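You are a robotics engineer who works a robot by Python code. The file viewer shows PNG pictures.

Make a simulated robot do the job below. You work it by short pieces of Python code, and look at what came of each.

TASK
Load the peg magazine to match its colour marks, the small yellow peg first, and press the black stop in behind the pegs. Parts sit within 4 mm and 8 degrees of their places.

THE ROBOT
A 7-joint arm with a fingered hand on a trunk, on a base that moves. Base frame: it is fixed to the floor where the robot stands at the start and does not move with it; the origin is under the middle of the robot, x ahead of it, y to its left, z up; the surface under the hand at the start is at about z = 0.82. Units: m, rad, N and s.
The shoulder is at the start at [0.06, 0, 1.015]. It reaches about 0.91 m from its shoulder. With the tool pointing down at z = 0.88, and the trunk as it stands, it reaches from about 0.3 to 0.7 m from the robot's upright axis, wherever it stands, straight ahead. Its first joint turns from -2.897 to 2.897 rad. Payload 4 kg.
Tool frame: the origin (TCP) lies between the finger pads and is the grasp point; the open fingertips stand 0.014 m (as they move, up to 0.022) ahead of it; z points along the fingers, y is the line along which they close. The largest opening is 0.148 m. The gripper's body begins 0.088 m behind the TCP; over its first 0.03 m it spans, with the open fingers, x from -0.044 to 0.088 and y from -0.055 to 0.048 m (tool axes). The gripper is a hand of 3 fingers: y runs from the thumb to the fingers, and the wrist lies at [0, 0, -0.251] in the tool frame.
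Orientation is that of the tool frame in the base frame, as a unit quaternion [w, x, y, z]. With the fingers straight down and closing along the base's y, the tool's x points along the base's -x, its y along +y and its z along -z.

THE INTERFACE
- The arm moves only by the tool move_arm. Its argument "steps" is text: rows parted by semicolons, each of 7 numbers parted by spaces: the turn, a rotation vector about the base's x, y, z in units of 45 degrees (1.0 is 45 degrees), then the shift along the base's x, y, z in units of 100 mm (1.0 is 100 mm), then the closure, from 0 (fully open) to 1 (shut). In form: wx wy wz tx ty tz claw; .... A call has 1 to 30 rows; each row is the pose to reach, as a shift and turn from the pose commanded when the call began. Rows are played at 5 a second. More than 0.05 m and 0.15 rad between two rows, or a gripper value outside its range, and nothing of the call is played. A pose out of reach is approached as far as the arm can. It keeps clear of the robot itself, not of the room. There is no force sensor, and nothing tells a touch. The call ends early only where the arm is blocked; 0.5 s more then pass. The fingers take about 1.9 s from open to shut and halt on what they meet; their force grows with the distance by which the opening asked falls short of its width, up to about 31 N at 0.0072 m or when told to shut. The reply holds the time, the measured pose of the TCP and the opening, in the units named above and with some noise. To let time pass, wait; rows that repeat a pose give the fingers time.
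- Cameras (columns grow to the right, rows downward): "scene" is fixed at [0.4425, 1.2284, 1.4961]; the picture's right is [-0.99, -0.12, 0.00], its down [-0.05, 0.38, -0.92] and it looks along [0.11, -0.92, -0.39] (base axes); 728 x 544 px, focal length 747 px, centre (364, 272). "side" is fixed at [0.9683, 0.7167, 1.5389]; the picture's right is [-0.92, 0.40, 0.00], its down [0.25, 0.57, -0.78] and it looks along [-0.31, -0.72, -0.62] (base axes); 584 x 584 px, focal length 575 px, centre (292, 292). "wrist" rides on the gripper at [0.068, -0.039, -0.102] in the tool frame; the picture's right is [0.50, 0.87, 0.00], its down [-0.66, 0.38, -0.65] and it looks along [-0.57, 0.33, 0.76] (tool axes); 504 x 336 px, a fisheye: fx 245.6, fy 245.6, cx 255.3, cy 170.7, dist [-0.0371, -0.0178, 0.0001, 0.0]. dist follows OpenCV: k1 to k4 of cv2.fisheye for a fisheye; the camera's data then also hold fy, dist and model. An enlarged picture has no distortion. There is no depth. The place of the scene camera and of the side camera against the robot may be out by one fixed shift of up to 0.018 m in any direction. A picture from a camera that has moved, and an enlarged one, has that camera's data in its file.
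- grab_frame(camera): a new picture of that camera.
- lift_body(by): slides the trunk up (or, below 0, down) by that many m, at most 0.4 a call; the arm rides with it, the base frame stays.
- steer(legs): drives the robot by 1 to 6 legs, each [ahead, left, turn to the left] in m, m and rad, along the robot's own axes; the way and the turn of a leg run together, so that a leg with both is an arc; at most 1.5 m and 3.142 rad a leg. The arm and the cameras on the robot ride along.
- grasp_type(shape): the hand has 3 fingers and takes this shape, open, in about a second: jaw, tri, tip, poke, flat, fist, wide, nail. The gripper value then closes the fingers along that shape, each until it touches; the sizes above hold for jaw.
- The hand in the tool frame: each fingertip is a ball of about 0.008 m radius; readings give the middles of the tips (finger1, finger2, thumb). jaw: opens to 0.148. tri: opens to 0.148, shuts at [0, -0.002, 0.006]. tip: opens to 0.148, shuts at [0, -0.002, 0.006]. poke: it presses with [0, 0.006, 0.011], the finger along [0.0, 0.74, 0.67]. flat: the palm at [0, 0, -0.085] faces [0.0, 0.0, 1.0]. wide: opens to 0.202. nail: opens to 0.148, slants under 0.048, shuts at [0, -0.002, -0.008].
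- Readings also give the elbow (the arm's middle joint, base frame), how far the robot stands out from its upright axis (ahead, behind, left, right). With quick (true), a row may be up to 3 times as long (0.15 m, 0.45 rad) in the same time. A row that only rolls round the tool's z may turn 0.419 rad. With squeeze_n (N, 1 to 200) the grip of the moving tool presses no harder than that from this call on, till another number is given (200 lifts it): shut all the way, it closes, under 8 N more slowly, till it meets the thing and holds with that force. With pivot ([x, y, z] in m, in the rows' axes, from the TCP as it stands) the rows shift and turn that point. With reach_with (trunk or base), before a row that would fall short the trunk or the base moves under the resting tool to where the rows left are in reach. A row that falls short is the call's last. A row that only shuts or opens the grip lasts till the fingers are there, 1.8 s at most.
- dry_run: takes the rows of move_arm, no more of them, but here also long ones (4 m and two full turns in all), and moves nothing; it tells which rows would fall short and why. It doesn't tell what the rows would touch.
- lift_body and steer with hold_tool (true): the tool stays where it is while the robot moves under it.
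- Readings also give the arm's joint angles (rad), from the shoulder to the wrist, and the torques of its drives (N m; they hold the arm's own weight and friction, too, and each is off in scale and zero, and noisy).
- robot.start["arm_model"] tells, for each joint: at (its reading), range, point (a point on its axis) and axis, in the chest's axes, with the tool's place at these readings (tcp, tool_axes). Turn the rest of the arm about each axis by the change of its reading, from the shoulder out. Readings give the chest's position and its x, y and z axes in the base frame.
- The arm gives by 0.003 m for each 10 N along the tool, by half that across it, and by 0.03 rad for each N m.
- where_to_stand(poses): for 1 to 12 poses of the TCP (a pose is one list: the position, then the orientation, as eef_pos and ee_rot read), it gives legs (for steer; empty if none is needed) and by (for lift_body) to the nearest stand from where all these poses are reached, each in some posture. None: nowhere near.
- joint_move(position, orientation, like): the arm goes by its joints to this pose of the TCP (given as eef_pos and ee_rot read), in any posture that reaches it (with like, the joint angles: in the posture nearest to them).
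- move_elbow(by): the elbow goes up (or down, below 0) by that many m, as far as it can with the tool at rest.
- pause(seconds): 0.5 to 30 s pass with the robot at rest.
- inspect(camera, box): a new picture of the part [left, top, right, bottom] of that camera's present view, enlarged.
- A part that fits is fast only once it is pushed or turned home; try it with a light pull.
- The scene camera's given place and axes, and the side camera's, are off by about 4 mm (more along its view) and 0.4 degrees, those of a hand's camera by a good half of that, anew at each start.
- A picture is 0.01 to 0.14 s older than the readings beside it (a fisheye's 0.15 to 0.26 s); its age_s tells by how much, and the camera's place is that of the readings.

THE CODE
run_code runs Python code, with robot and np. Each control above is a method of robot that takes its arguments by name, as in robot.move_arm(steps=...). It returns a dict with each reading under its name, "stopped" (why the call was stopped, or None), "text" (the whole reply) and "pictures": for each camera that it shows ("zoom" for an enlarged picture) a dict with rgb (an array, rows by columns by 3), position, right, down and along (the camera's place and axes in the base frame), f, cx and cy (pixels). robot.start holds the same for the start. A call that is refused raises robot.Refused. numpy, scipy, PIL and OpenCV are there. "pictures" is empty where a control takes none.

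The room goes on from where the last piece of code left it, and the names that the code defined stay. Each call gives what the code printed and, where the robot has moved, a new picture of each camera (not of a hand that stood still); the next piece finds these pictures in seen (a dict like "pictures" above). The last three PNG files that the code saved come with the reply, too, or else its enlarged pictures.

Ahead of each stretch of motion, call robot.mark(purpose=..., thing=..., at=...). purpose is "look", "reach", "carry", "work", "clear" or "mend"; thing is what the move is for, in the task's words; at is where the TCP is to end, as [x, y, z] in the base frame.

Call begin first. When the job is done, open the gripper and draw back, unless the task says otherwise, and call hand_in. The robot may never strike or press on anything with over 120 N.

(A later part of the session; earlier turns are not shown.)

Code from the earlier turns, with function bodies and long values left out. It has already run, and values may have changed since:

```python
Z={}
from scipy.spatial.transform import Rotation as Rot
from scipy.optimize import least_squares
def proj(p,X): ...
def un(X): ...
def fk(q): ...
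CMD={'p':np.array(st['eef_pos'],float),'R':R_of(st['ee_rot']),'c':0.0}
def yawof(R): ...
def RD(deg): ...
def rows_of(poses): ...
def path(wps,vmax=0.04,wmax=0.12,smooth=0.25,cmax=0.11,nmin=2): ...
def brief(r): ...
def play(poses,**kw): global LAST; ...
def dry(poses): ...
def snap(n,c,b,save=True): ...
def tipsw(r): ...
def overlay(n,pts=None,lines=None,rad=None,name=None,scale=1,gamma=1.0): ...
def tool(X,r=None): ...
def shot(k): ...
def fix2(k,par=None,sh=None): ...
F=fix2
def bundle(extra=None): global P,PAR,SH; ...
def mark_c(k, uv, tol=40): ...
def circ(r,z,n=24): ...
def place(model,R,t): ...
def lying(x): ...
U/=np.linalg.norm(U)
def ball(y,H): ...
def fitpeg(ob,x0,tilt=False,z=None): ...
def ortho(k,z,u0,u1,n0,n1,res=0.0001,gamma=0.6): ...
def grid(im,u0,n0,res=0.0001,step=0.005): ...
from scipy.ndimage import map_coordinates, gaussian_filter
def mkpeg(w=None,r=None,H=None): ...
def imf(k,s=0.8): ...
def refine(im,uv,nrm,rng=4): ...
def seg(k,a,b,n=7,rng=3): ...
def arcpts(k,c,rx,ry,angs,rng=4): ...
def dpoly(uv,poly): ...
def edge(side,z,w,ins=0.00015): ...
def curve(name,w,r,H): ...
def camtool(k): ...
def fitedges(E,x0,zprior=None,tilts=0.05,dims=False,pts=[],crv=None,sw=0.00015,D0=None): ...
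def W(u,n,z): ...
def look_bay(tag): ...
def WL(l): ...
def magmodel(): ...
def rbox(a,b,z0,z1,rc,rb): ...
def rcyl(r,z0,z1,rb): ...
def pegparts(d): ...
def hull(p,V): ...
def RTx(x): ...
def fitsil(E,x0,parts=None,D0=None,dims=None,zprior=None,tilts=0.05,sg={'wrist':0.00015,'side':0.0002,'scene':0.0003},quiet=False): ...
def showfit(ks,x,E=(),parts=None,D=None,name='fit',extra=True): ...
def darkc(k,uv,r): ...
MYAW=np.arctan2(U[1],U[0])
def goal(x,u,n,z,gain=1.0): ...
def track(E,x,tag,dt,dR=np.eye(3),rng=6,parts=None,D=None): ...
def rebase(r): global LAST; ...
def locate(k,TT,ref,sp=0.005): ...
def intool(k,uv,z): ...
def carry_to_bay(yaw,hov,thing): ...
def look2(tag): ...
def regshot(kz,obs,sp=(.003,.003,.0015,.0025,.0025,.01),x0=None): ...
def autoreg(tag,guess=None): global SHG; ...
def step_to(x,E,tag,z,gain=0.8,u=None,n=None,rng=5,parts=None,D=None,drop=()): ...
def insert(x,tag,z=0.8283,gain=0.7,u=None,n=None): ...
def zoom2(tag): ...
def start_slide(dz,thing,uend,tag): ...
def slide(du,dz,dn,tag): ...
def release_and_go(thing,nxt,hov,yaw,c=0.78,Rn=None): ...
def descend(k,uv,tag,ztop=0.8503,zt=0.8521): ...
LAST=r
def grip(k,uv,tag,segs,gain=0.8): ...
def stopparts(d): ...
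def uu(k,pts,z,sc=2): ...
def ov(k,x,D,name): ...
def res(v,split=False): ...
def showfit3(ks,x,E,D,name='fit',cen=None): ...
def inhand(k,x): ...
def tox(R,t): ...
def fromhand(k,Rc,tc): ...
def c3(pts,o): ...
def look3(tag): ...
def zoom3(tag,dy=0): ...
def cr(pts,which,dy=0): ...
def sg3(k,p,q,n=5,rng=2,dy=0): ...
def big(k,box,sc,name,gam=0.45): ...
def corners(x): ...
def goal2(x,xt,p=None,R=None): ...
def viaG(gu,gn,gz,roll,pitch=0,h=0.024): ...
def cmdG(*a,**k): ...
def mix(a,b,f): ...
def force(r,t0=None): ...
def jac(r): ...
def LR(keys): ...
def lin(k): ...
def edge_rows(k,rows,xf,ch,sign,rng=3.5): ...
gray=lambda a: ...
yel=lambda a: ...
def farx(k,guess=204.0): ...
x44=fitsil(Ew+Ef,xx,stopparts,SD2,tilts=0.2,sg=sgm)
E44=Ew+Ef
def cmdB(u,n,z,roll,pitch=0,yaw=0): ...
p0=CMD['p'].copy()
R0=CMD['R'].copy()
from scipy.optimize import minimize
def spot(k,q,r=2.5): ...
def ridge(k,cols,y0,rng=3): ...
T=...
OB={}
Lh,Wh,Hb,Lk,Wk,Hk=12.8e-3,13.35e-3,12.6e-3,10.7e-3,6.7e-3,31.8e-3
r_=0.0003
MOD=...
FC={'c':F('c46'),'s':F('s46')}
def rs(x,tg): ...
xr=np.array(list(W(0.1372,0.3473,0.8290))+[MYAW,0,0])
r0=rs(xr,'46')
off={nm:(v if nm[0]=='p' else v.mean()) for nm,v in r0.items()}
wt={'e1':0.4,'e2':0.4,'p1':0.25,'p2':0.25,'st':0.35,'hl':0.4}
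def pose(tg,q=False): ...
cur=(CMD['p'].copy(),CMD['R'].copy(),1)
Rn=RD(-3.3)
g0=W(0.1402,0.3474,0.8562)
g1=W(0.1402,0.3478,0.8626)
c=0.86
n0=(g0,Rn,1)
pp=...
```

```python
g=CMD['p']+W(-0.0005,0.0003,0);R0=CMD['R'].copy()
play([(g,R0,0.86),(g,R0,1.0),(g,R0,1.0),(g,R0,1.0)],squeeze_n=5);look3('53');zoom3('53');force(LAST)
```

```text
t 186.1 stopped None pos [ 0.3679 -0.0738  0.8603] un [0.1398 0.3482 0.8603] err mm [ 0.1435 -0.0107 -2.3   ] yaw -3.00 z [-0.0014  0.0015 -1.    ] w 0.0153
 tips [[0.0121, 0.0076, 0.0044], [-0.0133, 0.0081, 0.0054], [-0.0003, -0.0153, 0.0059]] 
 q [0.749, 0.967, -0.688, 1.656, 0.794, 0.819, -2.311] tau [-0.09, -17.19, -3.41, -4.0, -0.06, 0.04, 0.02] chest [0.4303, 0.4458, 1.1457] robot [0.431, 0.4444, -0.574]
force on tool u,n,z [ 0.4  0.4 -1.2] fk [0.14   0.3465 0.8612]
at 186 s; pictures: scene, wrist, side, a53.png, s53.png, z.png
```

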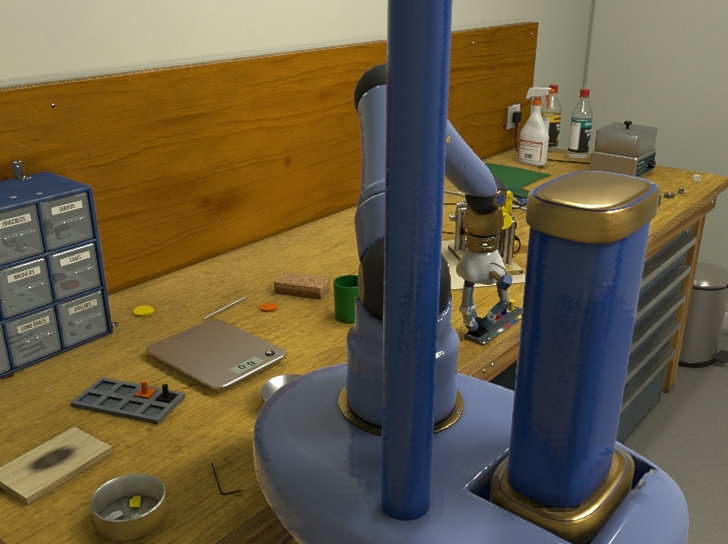

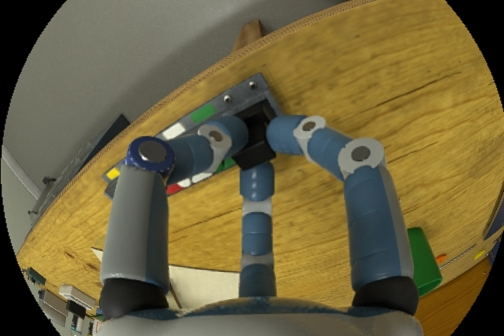

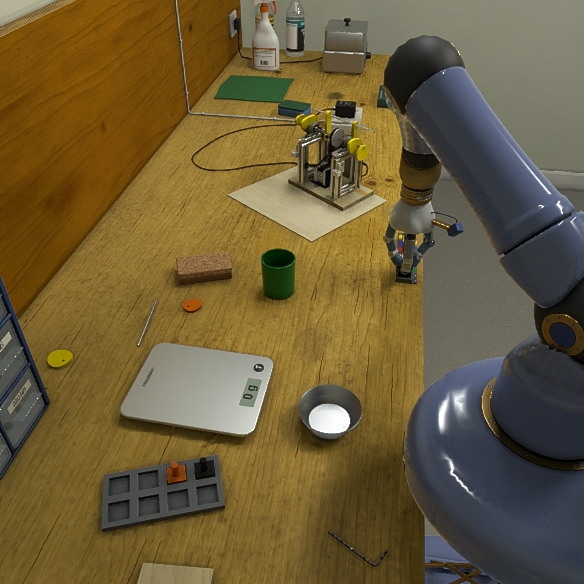

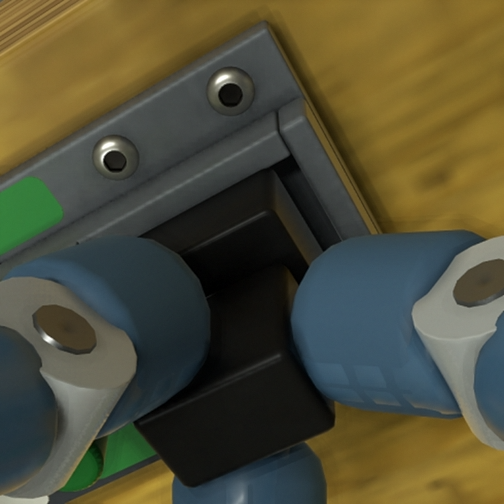

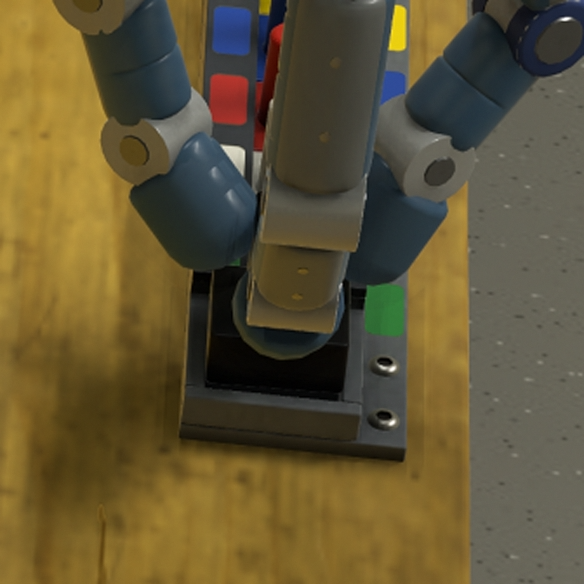

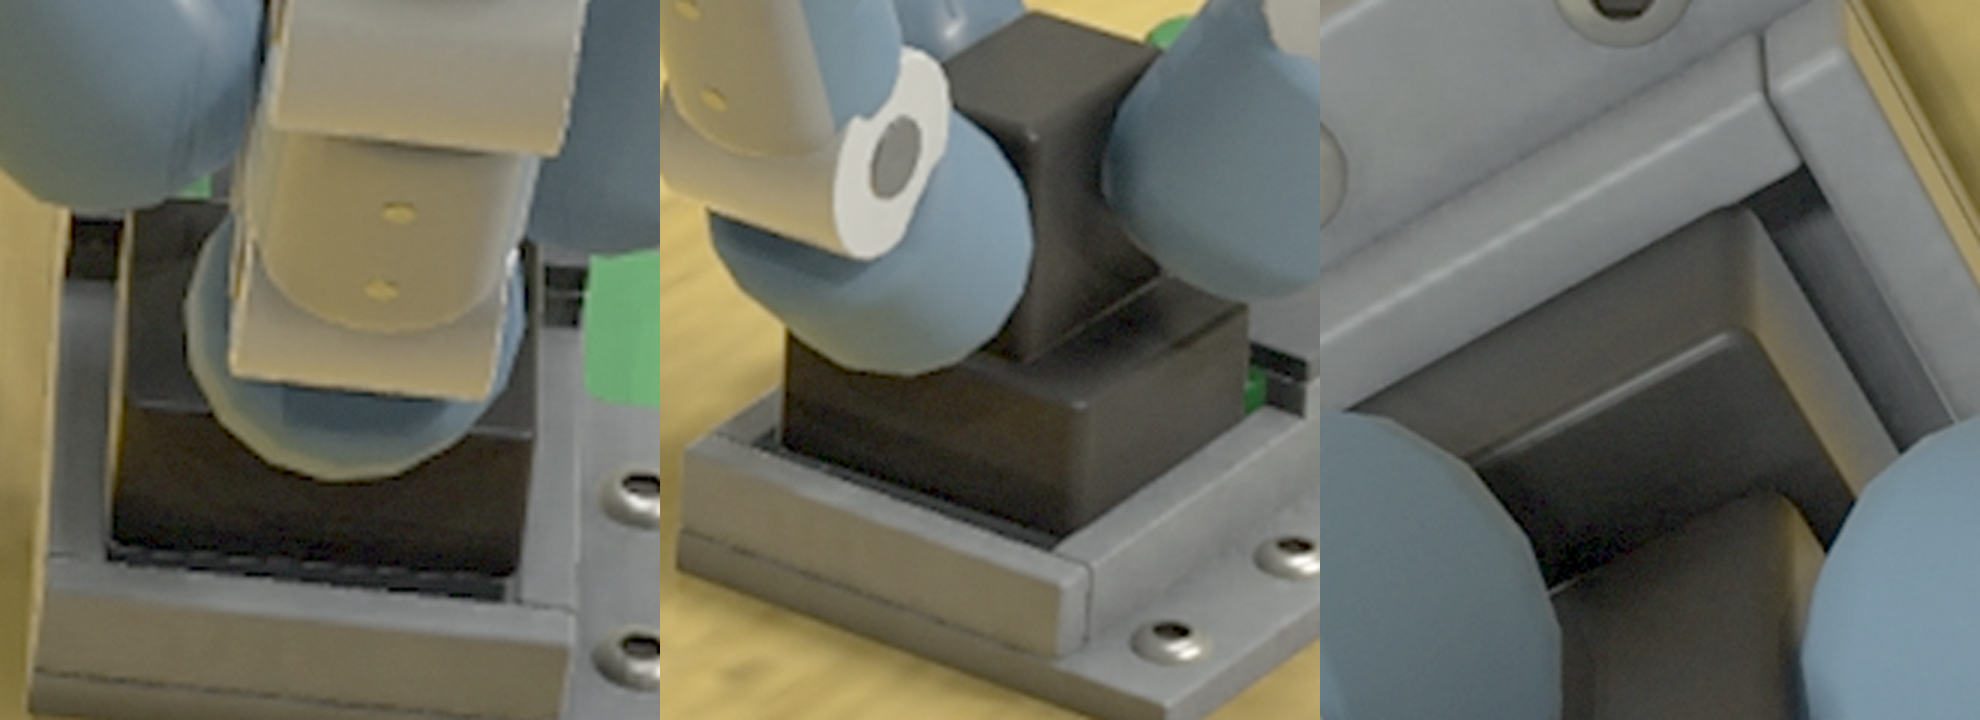

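```python
p0=CMD['p'].copy();R0=CMD['R'].copy();print(un(p0))
R1=Rot.from_rotvec([0,0,-np.pi/2]).as_matrix()@R0
top=p0+W(0.001,0,0.013);p1=p0+W(-0.0024+0.0009,0.0024,0.0)
robot.mark(purpose='mend',thing='black stop',at=list(p1-[0,0,0.005]))
pp=path([(p0+[0,0,0.009],R0,1,0.004),(top,Rot.from_rotvec([0,0,-0.25]).as_matrix()@R0,1),(p1+[0,0,0.013],R1,1),(p1+[0,0,0.0055],R1,1,0.004)],vmax=0.01,wmax=0.14,smooth=0.2);pp.append(pp[-1])
print(len(pp));print(np.round([list(un(p[0]))+[yawof(p[1])/1000] for p in pp],4))
play(pp);look3('54');zoom3('54');force(LAST)
```

```text
[0.1397 0.3481 0.8626]
18
[[ 0.1397  0.3481  0.8639 -0.0033]
 [ 0.1397  0.3481  0.8674 -0.0033]
 [ 0.1398  0.3481  0.871  -0.0048]
 [ 0.1402  0.3481  0.8737 -0.0108]
 [ 0.1405  0.3482  0.8753 -0.0188]
 [ 0.1404  0.3484  0.8756 -0.0268]
 [ 0.1401  0.3486  0.8756 -0.0348]
 [ 0.1399  0.3489  0.8756 -0.0428]
 [ 0.1396  0.3492  0.8756 -0.0508]
 [ 0.1393  0.3494  0.8756 -0.0588]
 [ 0.1391  0.3497  0.8756 -0.0668]
 [ 0.1388  0.3499  0.8756 -0.0748]
 [ 0.1385  0.3502  0.8756 -0.0828]
 [ 0.1383  0.3504  0.8753 -0.0901]
 [ 0.1382  0.3505  0.8728 -0.0932]
 [ 0.1382  0.3505  0.8694 -0.0933]
 [ 0.1382  0.3505  0.8681 -0.0933]
 [ 0.1382  0.3505  0.8681 -0.0933]]
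t 190.2 stopped None pos [ 0.3675 -0.0764  0.8651] un [0.1374 0.3493 0.8651] err mm [-1.4428 -0.0411 -3.    ] yaw -92.98 z [-0.004  -0.0019 -1.    ] w 0.0145
 tips [[0.0129, 0.0069, 0.006], [-0.0138, 0.008, 0.0055], [-0.0003, -0.0153, 0.0059]] 
 q [0.592, 1.098, -0.958, 1.653, 1.059, 0.986, -0.888] tau [-0.69, -16.94, -4.76, -2.93, 0.0, 0.05, 0.04] chest [0.4316, 0.4441, 1.1433] robot [0.431, 0.4444, -0.574]
force on tool u,n,z [-1.3  1.7 -3. ] fk [0.1374 0.3506 0.8652]
at 190 s; pictures: scene, wrist, side, a54.png, s54.png, z.png
```

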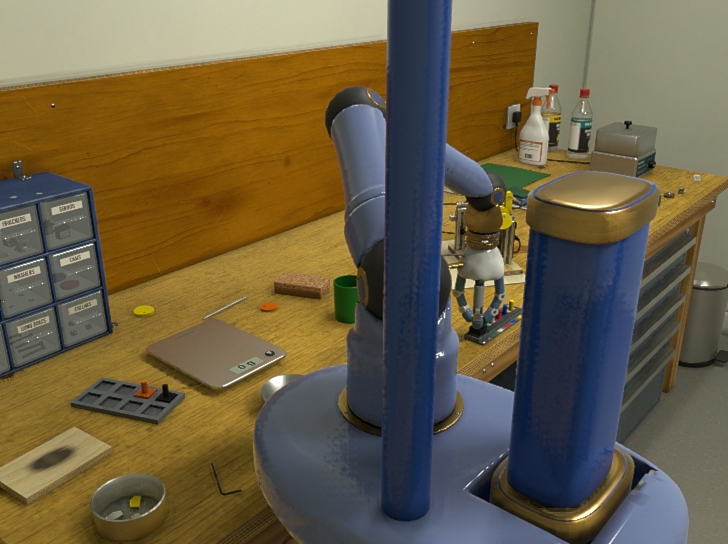

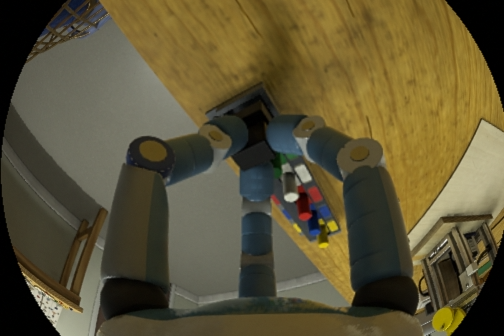

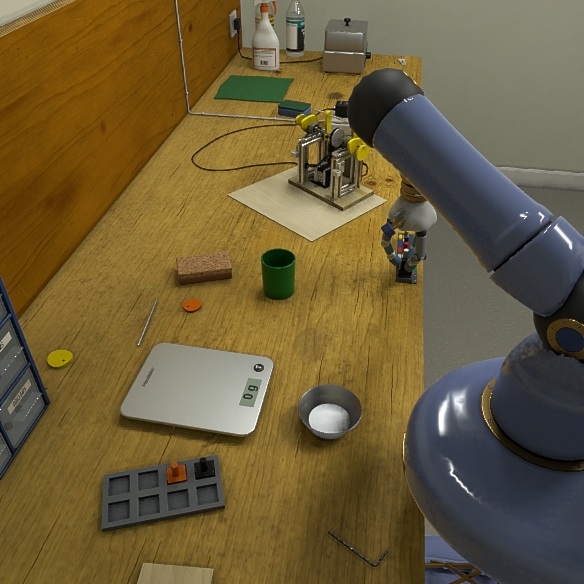

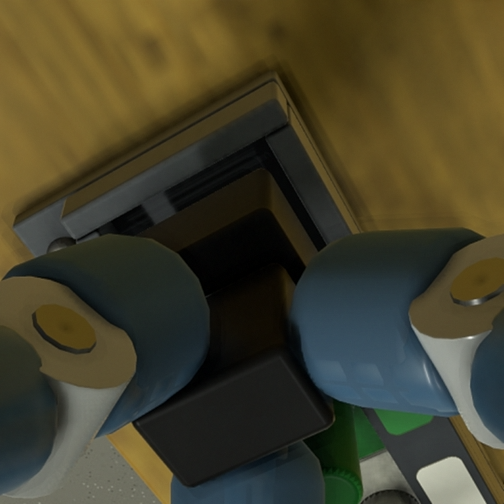

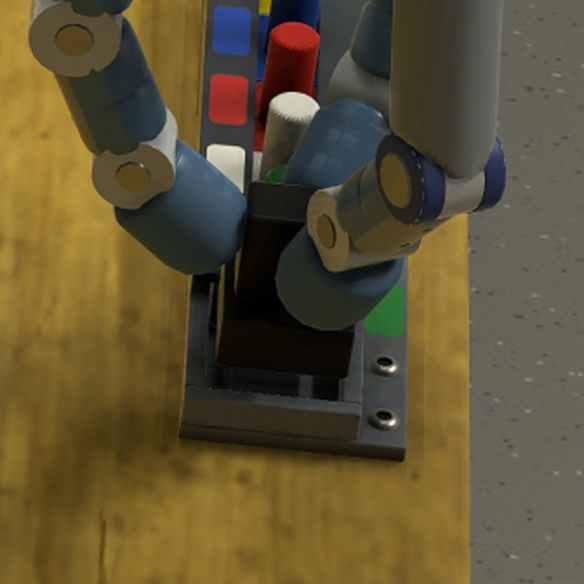

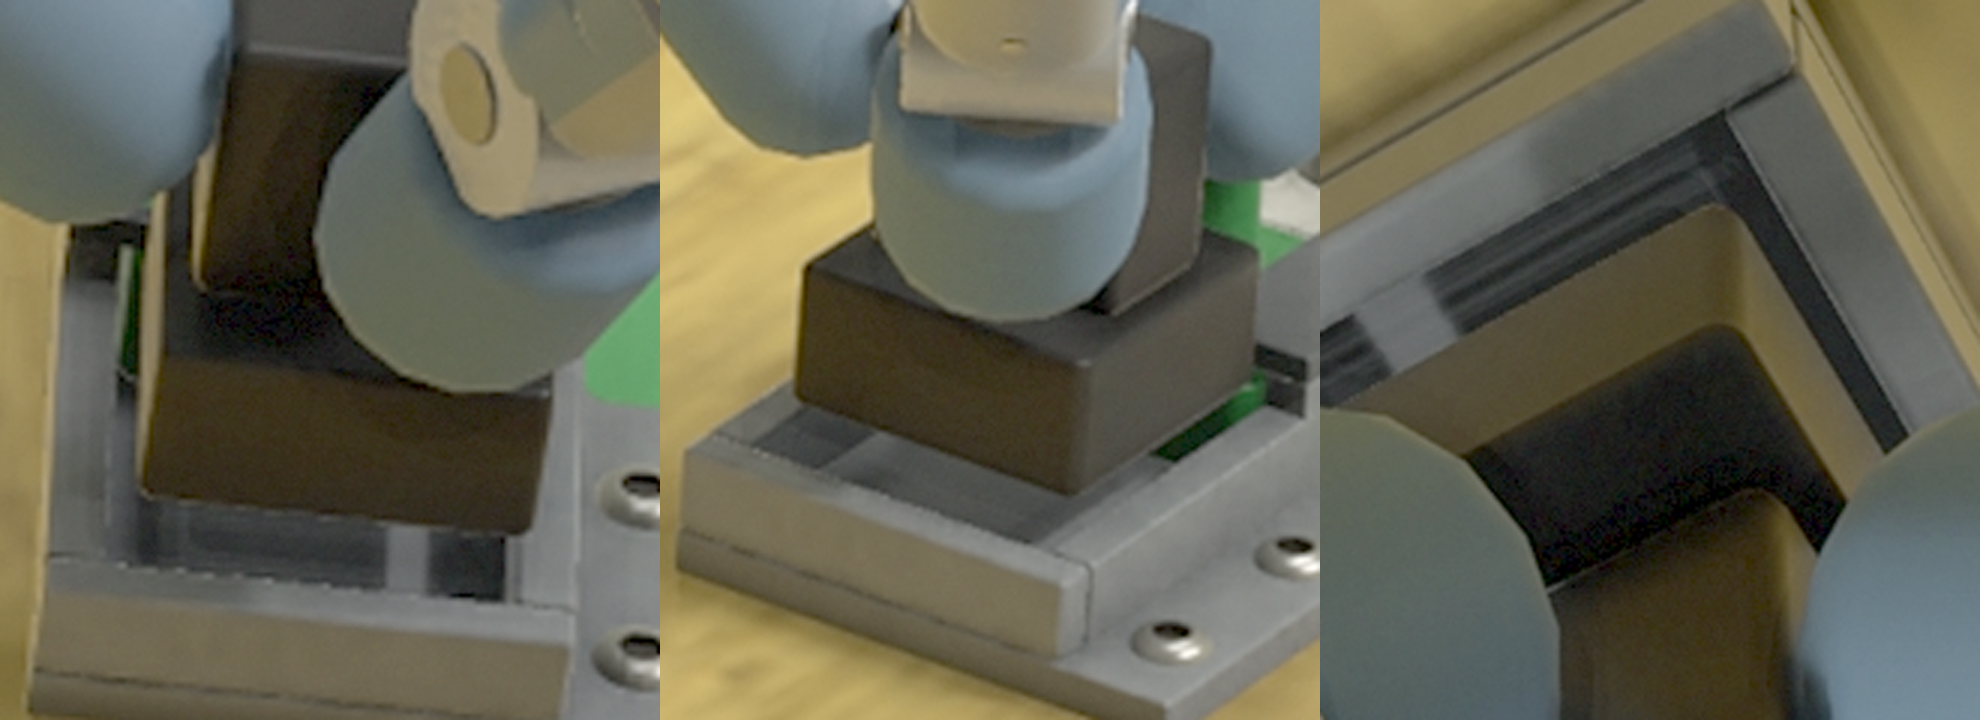

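```python
s_,c_='s54','c54'
Ef=[(s_,'b',cr([(150,215),(144,300),(139,400),(136,475)],'s')),(s_,'b',sg3(s_,(170,498),(505,534),7,2)),(s_,'b',sg3(s_,(533,515),(549,410),5,2)),
   (c_,'b',sg3(c_,(804,280),(797,388),4)),(c_,'b',sg3(c_,(815,406),(1055,490),7)),(c_,'b',sg3(c_,(1095,485),(1240,388),6)),(c_,'b',sg3(c_,(1260,262),(1255,365),4)),(c_,'b',sg3(c_,(815,258),(865,227),4)),(c_,'s',sg3(c_,(1212,55),(1204,215),5)),(c_,'s',sg3(c_,(1150,16),(1200,33),3))]
xx=np.array(list(W(0.138,0.3465,0.8345))+[MYAW-np.pi/2,0,0])
SD3=[0.0256,0.0268,0.0126,0.0214,0.0134,0.0318]
x54=fitsil(Ef,xx,stopparts,SD3,tilts=0.03)
xd=fitsil(Ef,xx,stopparts,SD3,tilts=0.03,dims=0.0004)
showfit3([s_,c_],x54,Ef,SD3);corners(x54)
print('for comparison');xf=fitsil(E44[5:],x44,stopparts,SD3,tilts=0.1)
```

```text
un mm [136.7506 346.3869 833.7636] yaw-mag -89.08 tilt about u,n [-0.1389  1.5258] dims [] rms 0.54
  res [('s54', 'b', -0.07, 0.11), ('s54', 'b', 0.07, 0.08), ('s54', 'b', -0.07, 0.02), ('c54', 'b', -0.02, 0.04), ('c54', 'b', 0.07, 0.09), ('c54', 'b', -0.04, 0.2), ('c54', 'b', 0.15, 0.14), ('c54', 'b', 0.22, 0.02), ('c54', 's', 0.08, 0.09), ('c54', 's', 0.19, 0.02)]
un mm [136.9092 346.3624 833.8294] yaw-mag -89.37 tilt about u,n [-0.1762  1.4867] dims [25.7354 26.4425 12.254  21.3713 13.3528 31.6802] rms 0.40
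  res [('s54', 'b', -0.04, 0.08), ('s54', 'b', 0.01, 0.07), ('s54', 'b', -0.04, 0.01), ('c54', 'b', 0.03, 0.04), ('c54', 'b', 0.02, 0.07), ('c54', 'b', -0.01, 0.18), ('c54', 'b', 0.1, 0.14), ('c54', 'b', 0.07, 0.02), ('c54', 's', 0.01, 0.09), ('c54', 's', 0.03, 0.02)]
rear near [150.19 358.88 834.15]
rear far [123.72 359.3  833.45]
front near [149.79 333.47 834.08]
front far [123.31 333.9  833.38]
for comparison
un mm [137.6708 345.227  830.5648] yaw-mag 3.44 tilt about u,n [1.1532 3.6705] dims [] rms 0.34
  res [('s44', 'b', 0.0, 0.09), ('s44', 'b', 0.02, 0.05), ('s44', 'b', -0.01, 0.02), ('c44', 'b', 0.02, 0.02), ('c44', 'b', 0.04, 0.04), ('c44', 'b', 0.12, 0.05), ('c44', 'b', 0.0, 0.1), ('c44', 's', 0.1, 0.08), ('c44', 's', 0.1, 0.02)]
at 190 s; pictures: fit.png
```

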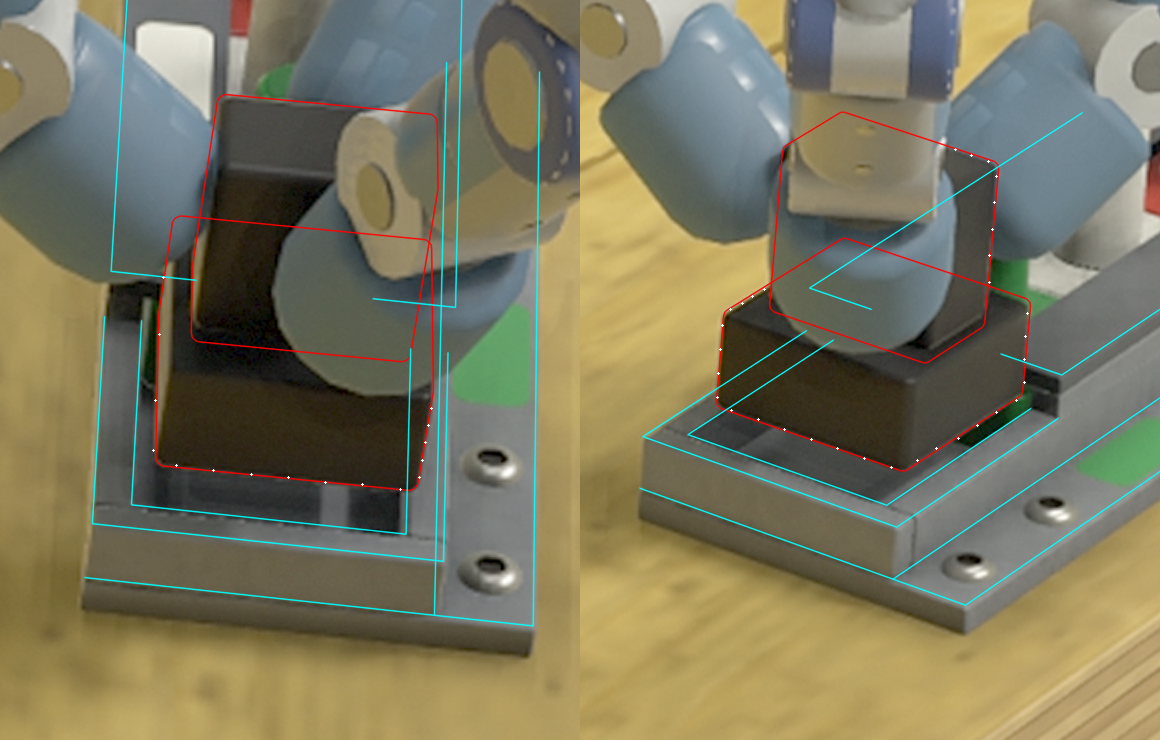

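```python
xn=np.array(list(W(0.1368,0.3464,0.8338))+[MYAW-np.pi/2+np.radians(0.8),0,np.radians(1.3)]);BASE=(xn.copy(),CMD['p'].copy(),CMD['R'].copy())
cur=(CMD['p'].copy(),CMD['R'].copy(),1)
B1=cmdB(0.1380,0.34725,0.8328,0,yaw=-90);B2=cmdB(0.1380,0.34725,0.8272,0,yaw=-90)
pp=[mix(cur,B1,0.5),B1,mix(B1,B2,0.2),mix(B1,B2,0.5),mix(B1,B2,0.8),B2,B2]
tau1=np.array(LAST['joint torques'])
robot.mark(purpose='carry',thing='black stop',at=list(B2[0]-[0,0,0.003]))
play(pp);look3('55');zoom3('55');force(LAST,tau1)
```

```text
t 191.7 stopped None pos [ 0.3697 -0.0745  0.8611] un [0.1402 0.3501 0.8611] err mm [-1.031   0.7342 -0.3594] yaw -93.78 z [-0.0125 -0.0136 -0.9998] w 0.0157
 tips [[0.0124, 0.0084, 0.0048], [-0.0138, 0.0086, 0.0054], [-0.0003, -0.0136, 0.0054]] 
 q [0.583, 1.101, -0.951, 1.67, 1.075, 0.958, -0.881] tau [-0.37, -16.59, -4.42, -3.0, -0.01, 0.18, 0.06] chest [0.4316, 0.4442, 1.1434] robot [0.431, 0.4444, -0.574]
force on tool u,n,z [0.4 0.  1.1] fk [0.1391 0.3517 0.8598]
at 192 s; pictures: scene, wrist, side, a55.png, s55.png, z.png
```

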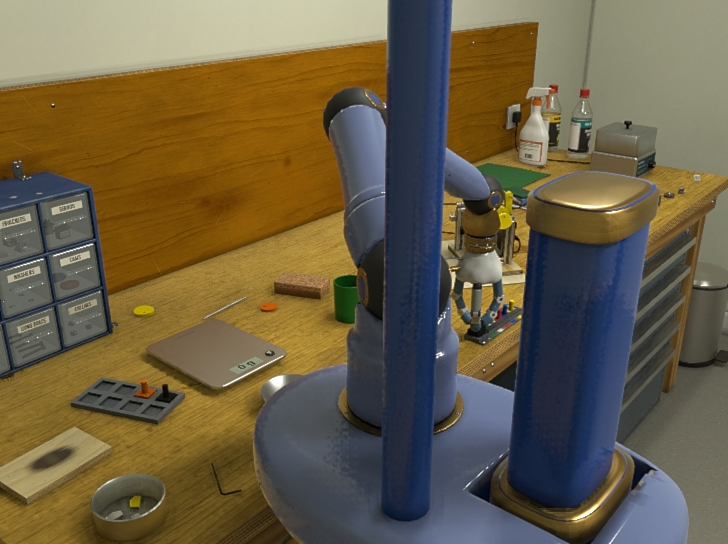

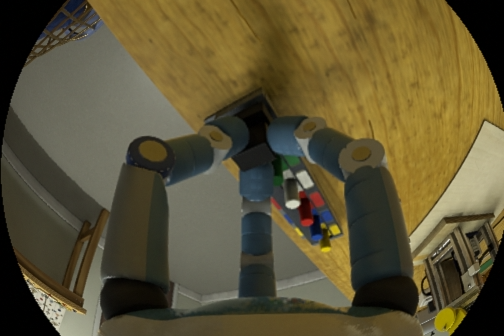

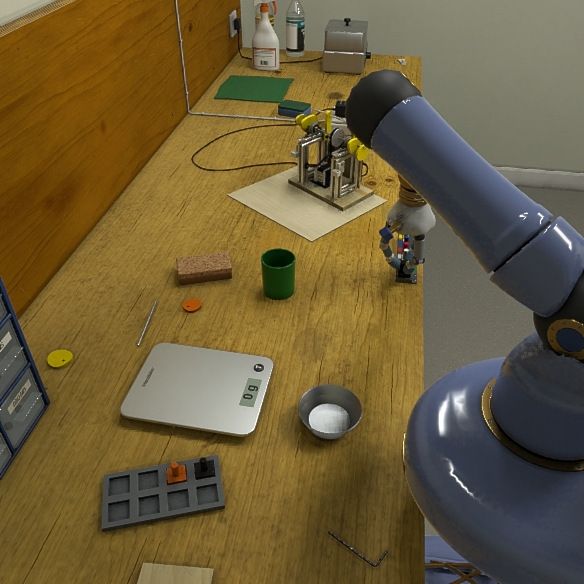

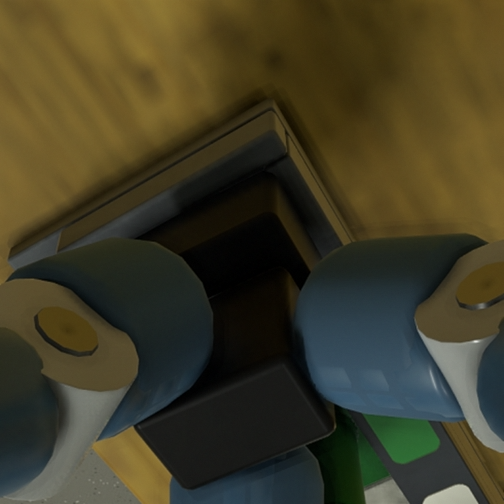

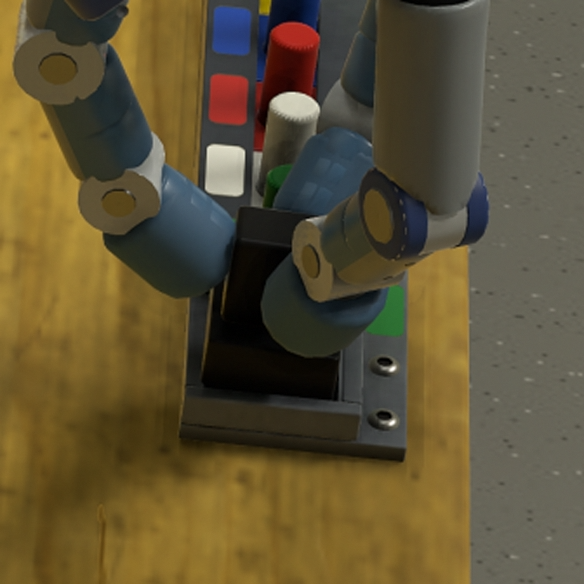

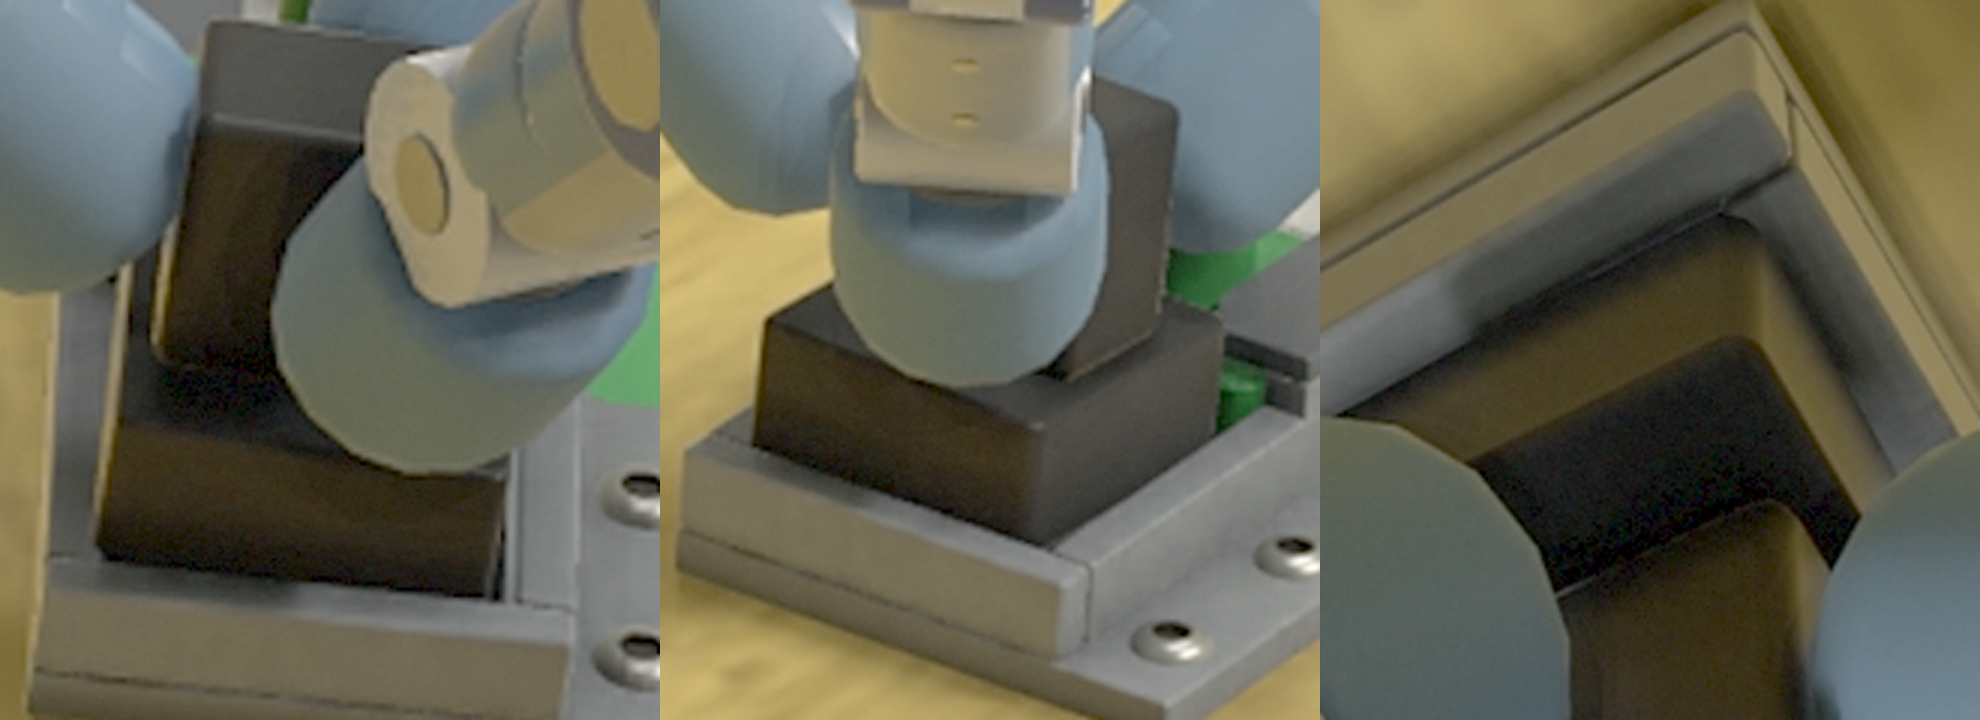

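```python
s_,c_='s55','c55'
Ef=[(s_,'b',cr([(118,290),(110,370),(101,450),(94,525)],'s')),(s_,'b',sg3(s_,(494,560),(503,490),4,1.5)),(s_,'s',sg3(s_,(225,21),(420,39),6,2)),
   (c_,'b',sg3(c_,(764,335),(754,430),4)),(c_,'b',sg3(c_,(1223,330),(1216,420),4)),(c_,'b',sg3(c_,(775,314),(822,285),4)),(c_,'b',sg3(c_,(1180,301),(1212,312),3)),(c_,'s',sg3(c_,(1178,125),(1164,290),5)),(c_,'s',sg3(c_,(1105,80),(1165,101),3))]
xx=np.array(list(W(0.139,0.349,0.829))+[MYAW-np.pi/2,0,0])
x55=fitsil(Ef,xx,stopparts,SD3,tilts=0.05)
showfit3([s_,c_],x55,Ef,SD3)
R,t=RTx(x55)
for sx in (1,-1):
    for sy in (1,-1): print(np.round(un(t+R@np.array([sx*SD3[0]/2,sy*SD3[1]/2,0]))*1000,2))
```

```text
un mm [139.1895 348.2933 828.3833] yaw-mag -90.87 tilt about u,n [-0.8461  2.9912] dims [] rms 0.59
  res [('s55', 'b', -0.05, 0.11), ('s55', 'b', -0.05, 0.08), ('s55', 's', -0.03, 0.17), ('c55', 'b', -0.03, 0.04), ('c55', 'b', 0.02, 0.2), ('c55', 'b', 0.04, 0.02), ('c55', 'b', 0.1, 0.13), ('c55', 's', -0.01, 0.23), ('c55', 's', -0.01, 0.02)]
[152.37 361.29 829.26]
[125.61 360.89 827.86]
[152.77 335.69 828.91]
[126.01 335.3  827.5 ]
at 192 s; pictures: fit.png
```

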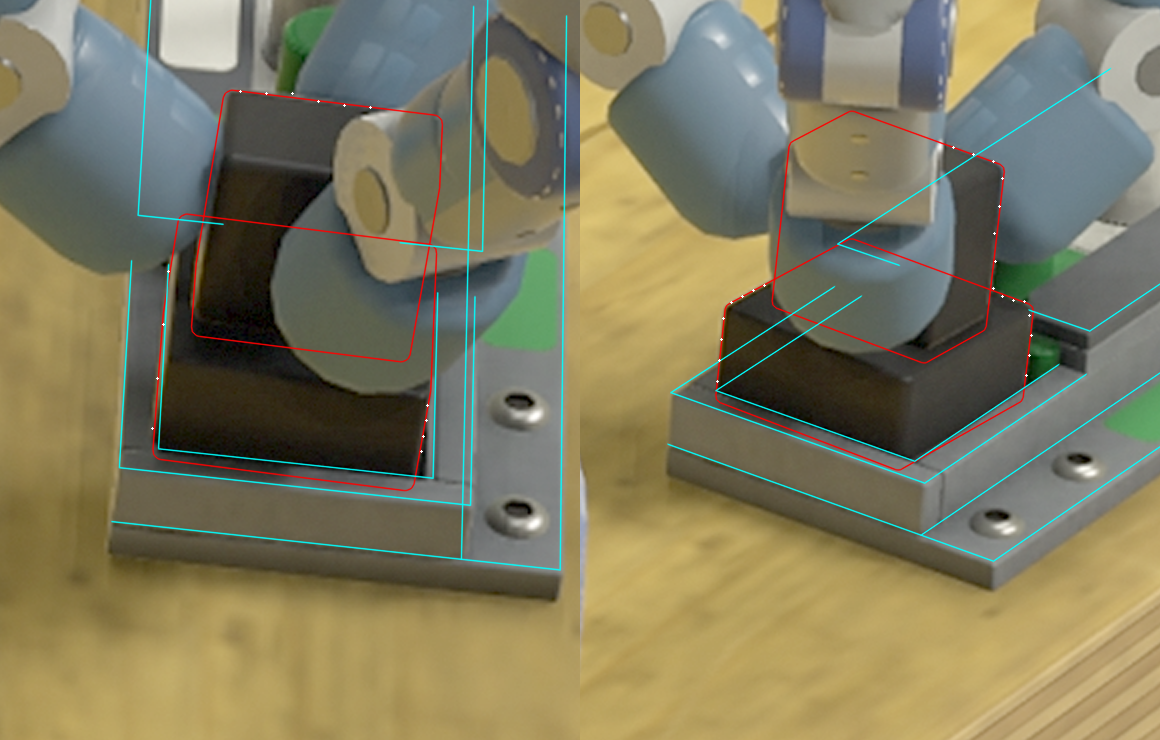

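```python
p0=CMD['p'].copy();R0=CMD['R'].copy()
Rg=Rot.from_rotvec([0,0,np.radians(0.6)]).as_matrix()@R0
pp=[(p0+W(du,dn,-h),Rg,1) for du,dn,h in [(-0.0004,-0.0005,-0.0006),(-0.0008,-0.0011,-0.0006),(-0.0008,-0.0012,0.0004),(-0.0008,-0.0012,0.0016),(-0.0008,-0.0012,0.0028),(-0.0008,-0.0012,0.0036),(-0.0008,-0.0012,0.0036)]]
play(pp);look3('56');zoom3('56');force(LAST,tau1)
```

```text
t 193.2 stopped None pos [ 0.3688 -0.0752  0.8557] un [0.1391 0.3497 0.8557] err mm [-0.4888  0.0462 -2.1594] yaw -93.32 z [-0.0086 -0.0197 -0.9998] w 0.0161
 tips [[0.0121, 0.0074, 0.0056], [-0.0128, 0.0079, 0.0047], [-0.0003, -0.0136, 0.0054]] 
 q [0.59, 1.101, -0.939, 1.676, 1.086, 0.942, -0.904] tau [0.08, -16.62, -4.78, -3.34, 0.01, 0.08, 0.04] chest [0.4317, 0.4441, 1.1433] robot [0.431, 0.4444, -0.574]
force on tool u,n,z [1.5 0.3 1.3] fk [0.1387 0.3515 0.8556]
at 193 s; pictures: scene, wrist, side, a56.png, s56.png, z.png
```

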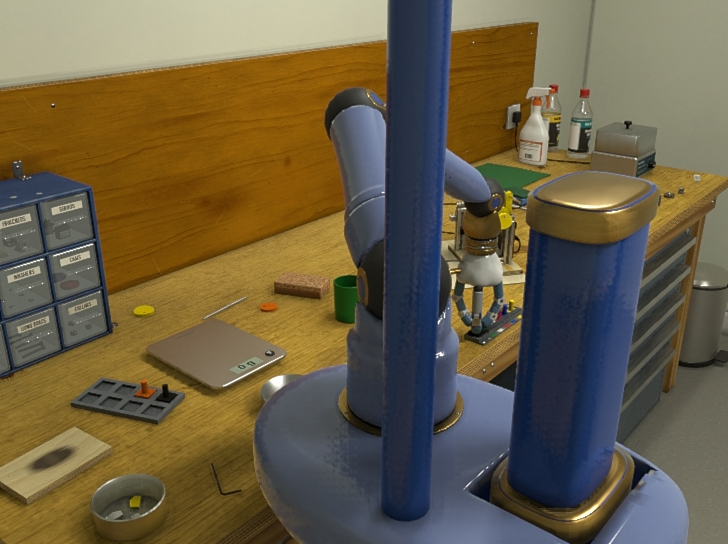

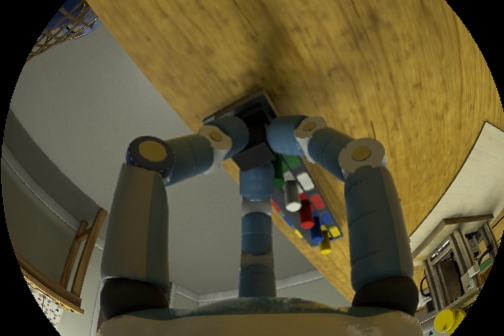

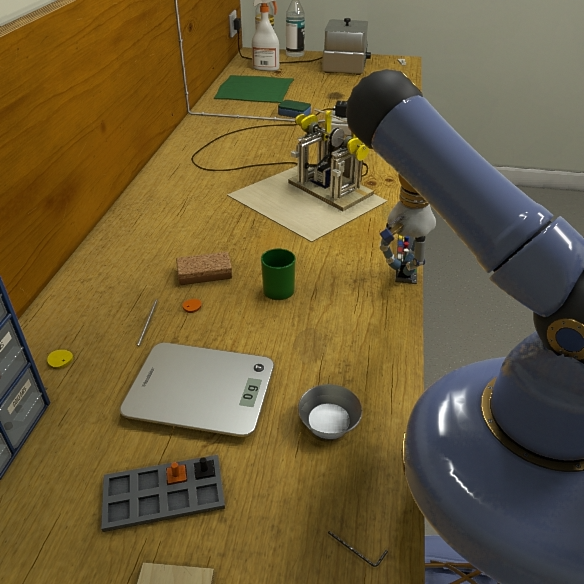

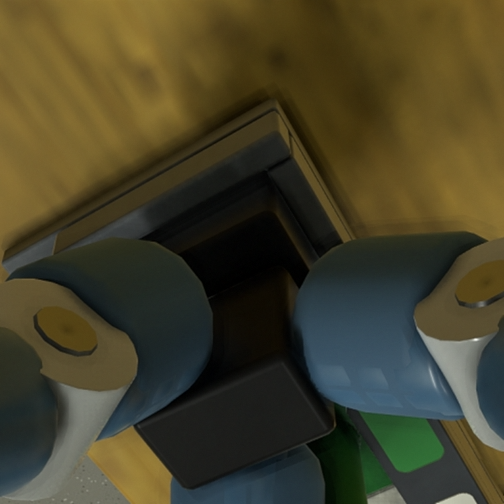

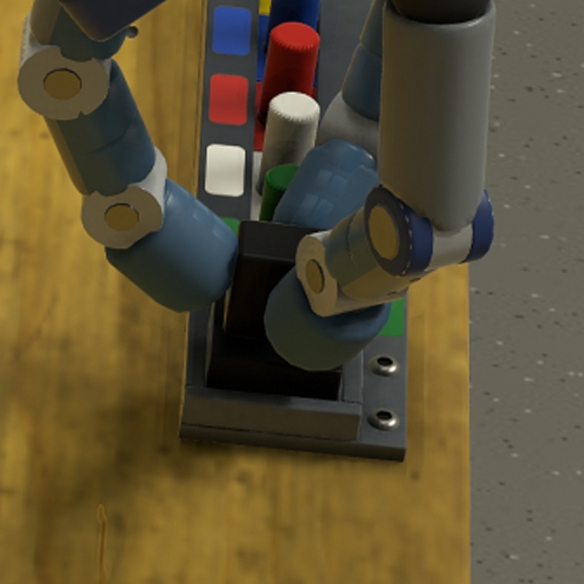

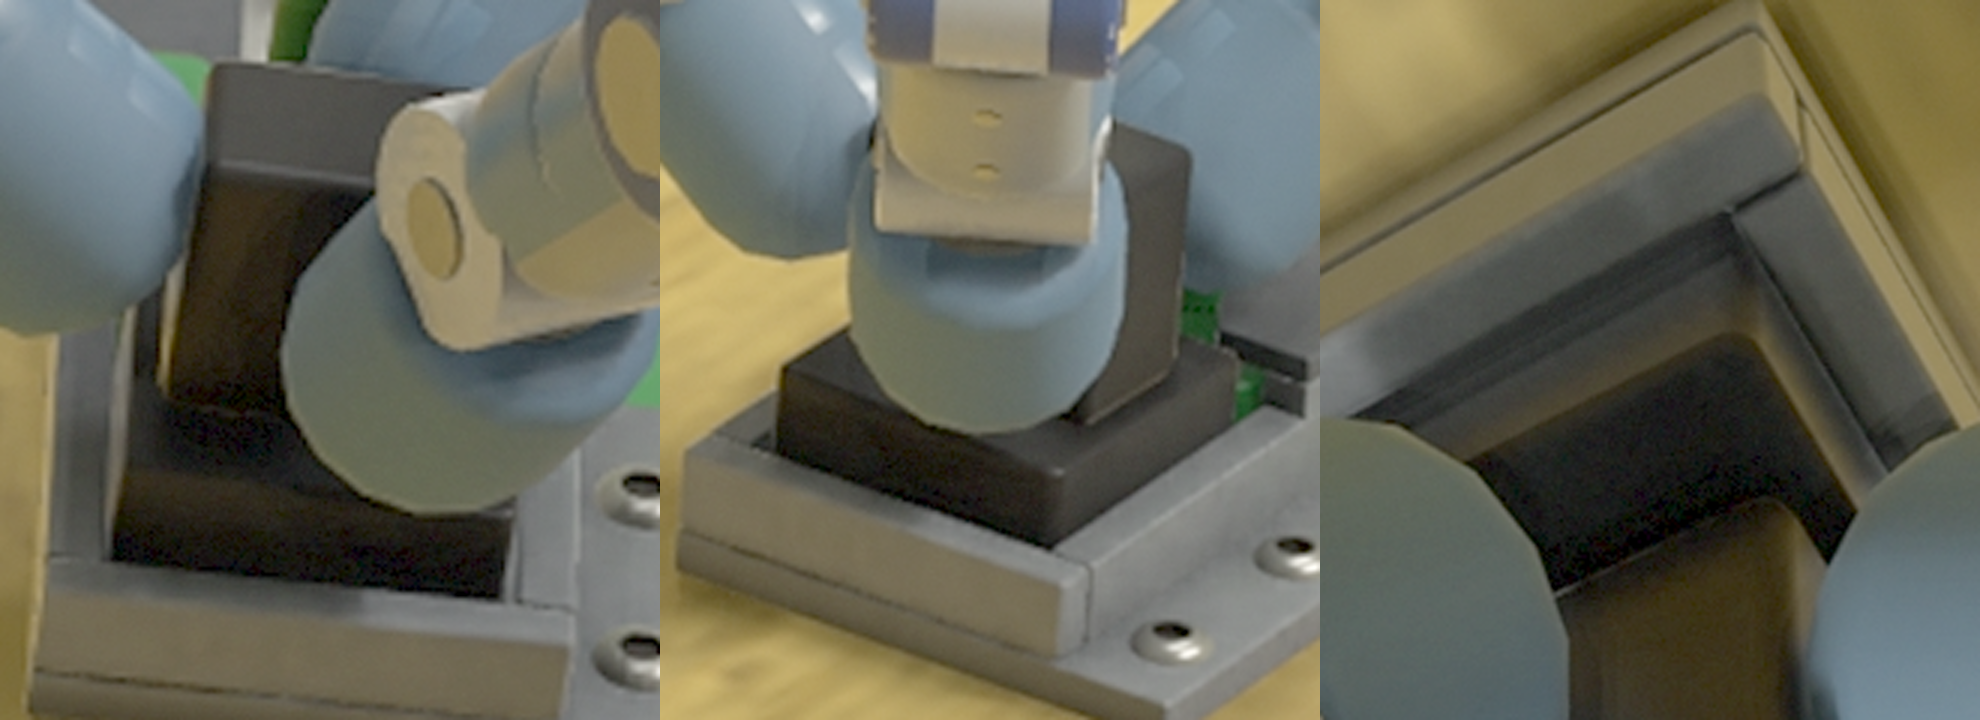

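```python
import inspect as _i
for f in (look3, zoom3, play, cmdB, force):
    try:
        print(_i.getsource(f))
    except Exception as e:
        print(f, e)
print(CMD[0], un(CMD[0]), CMD[2])
print(LAST['text'][:1500])
look3('57'); zoom3('57')
```

```text
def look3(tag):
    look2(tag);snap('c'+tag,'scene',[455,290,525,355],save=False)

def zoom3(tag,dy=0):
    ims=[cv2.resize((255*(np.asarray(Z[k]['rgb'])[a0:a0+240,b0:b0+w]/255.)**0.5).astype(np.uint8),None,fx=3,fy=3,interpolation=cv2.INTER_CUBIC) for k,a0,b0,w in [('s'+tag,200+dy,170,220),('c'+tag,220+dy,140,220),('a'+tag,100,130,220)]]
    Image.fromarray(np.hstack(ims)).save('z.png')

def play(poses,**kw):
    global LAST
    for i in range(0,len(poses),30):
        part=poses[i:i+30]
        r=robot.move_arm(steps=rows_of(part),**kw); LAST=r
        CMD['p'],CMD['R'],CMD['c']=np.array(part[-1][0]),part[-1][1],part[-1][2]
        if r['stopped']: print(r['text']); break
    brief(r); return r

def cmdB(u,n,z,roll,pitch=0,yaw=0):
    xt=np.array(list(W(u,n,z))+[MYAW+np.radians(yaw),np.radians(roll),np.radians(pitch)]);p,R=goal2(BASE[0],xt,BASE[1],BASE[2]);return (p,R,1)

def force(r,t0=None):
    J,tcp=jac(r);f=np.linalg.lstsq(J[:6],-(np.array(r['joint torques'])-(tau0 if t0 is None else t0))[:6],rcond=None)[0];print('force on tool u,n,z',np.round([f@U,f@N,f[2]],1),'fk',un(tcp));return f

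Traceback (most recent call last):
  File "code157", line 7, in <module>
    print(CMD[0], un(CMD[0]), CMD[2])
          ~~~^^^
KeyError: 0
at 193 s; pictures: none, as the robot has not moved
```

```python
print(CMD['p'], un(CMD['p']), CMD['c'])
print(LAST['text'][:1500])
look3('57'); zoom3('57')
print(SD3, BASE)
```

```text
[ 0.3693 -0.0752  0.8579] [0.1393 0.3502 0.8579] 1
time_s: 193.2
eef_pos: [0.3688, -0.0752, 0.8557]
ee_rot: [0.01, 1.0, -0.029, -0.004]
grip_width: 0.0161
shape: jaw
fingertips: [[0.0121, 0.0074, 0.0056], [-0.0128, 0.0079, 0.0047], [-0.0003, -0.0136, 0.0054]]
joint angles: [0.59, 1.101, -0.939, 1.676, 1.086, 0.942, -0.904]
joint torques: [0.08, -16.62, -4.78, -3.34, 0.01, 0.08, 0.04]
elbow: [0.5772, 0.1124, 1.2766]
joints allow a turn about the tool's z of: [4.014, -3.665]
trunk travel left (down, up): [-0.579, 0.011]
robot x, y, heading: [0.431, 0.4444, -0.574]
stands out: [0.38, 0.326, 0.323, 0.525]
chest position: [0.4317, 0.4441, 1.1433]
chest axes: [[0.8403, -0.5422, -0.0001], [0.5422, 0.8403, 0.0001], [0.0, -0.0001, 1.0]]
[0.0256, 0.0268, 0.0126, 0.0214, 0.0134, 0.0318] (array([ 0.3647, -0.0753,  0.8338, -0.5657,  0.    ,  0.0227]), array([ 0.3689, -0.0764,  0.8681]), array([[ 0.9983, -0.0576,  0.    ],
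       [-0.0576, -0.9983,  0.    ],
       [ 0.    ,  0.    , -1.    ]]))
at 193 s; pictures: a57.png, s57.png, z.png
```

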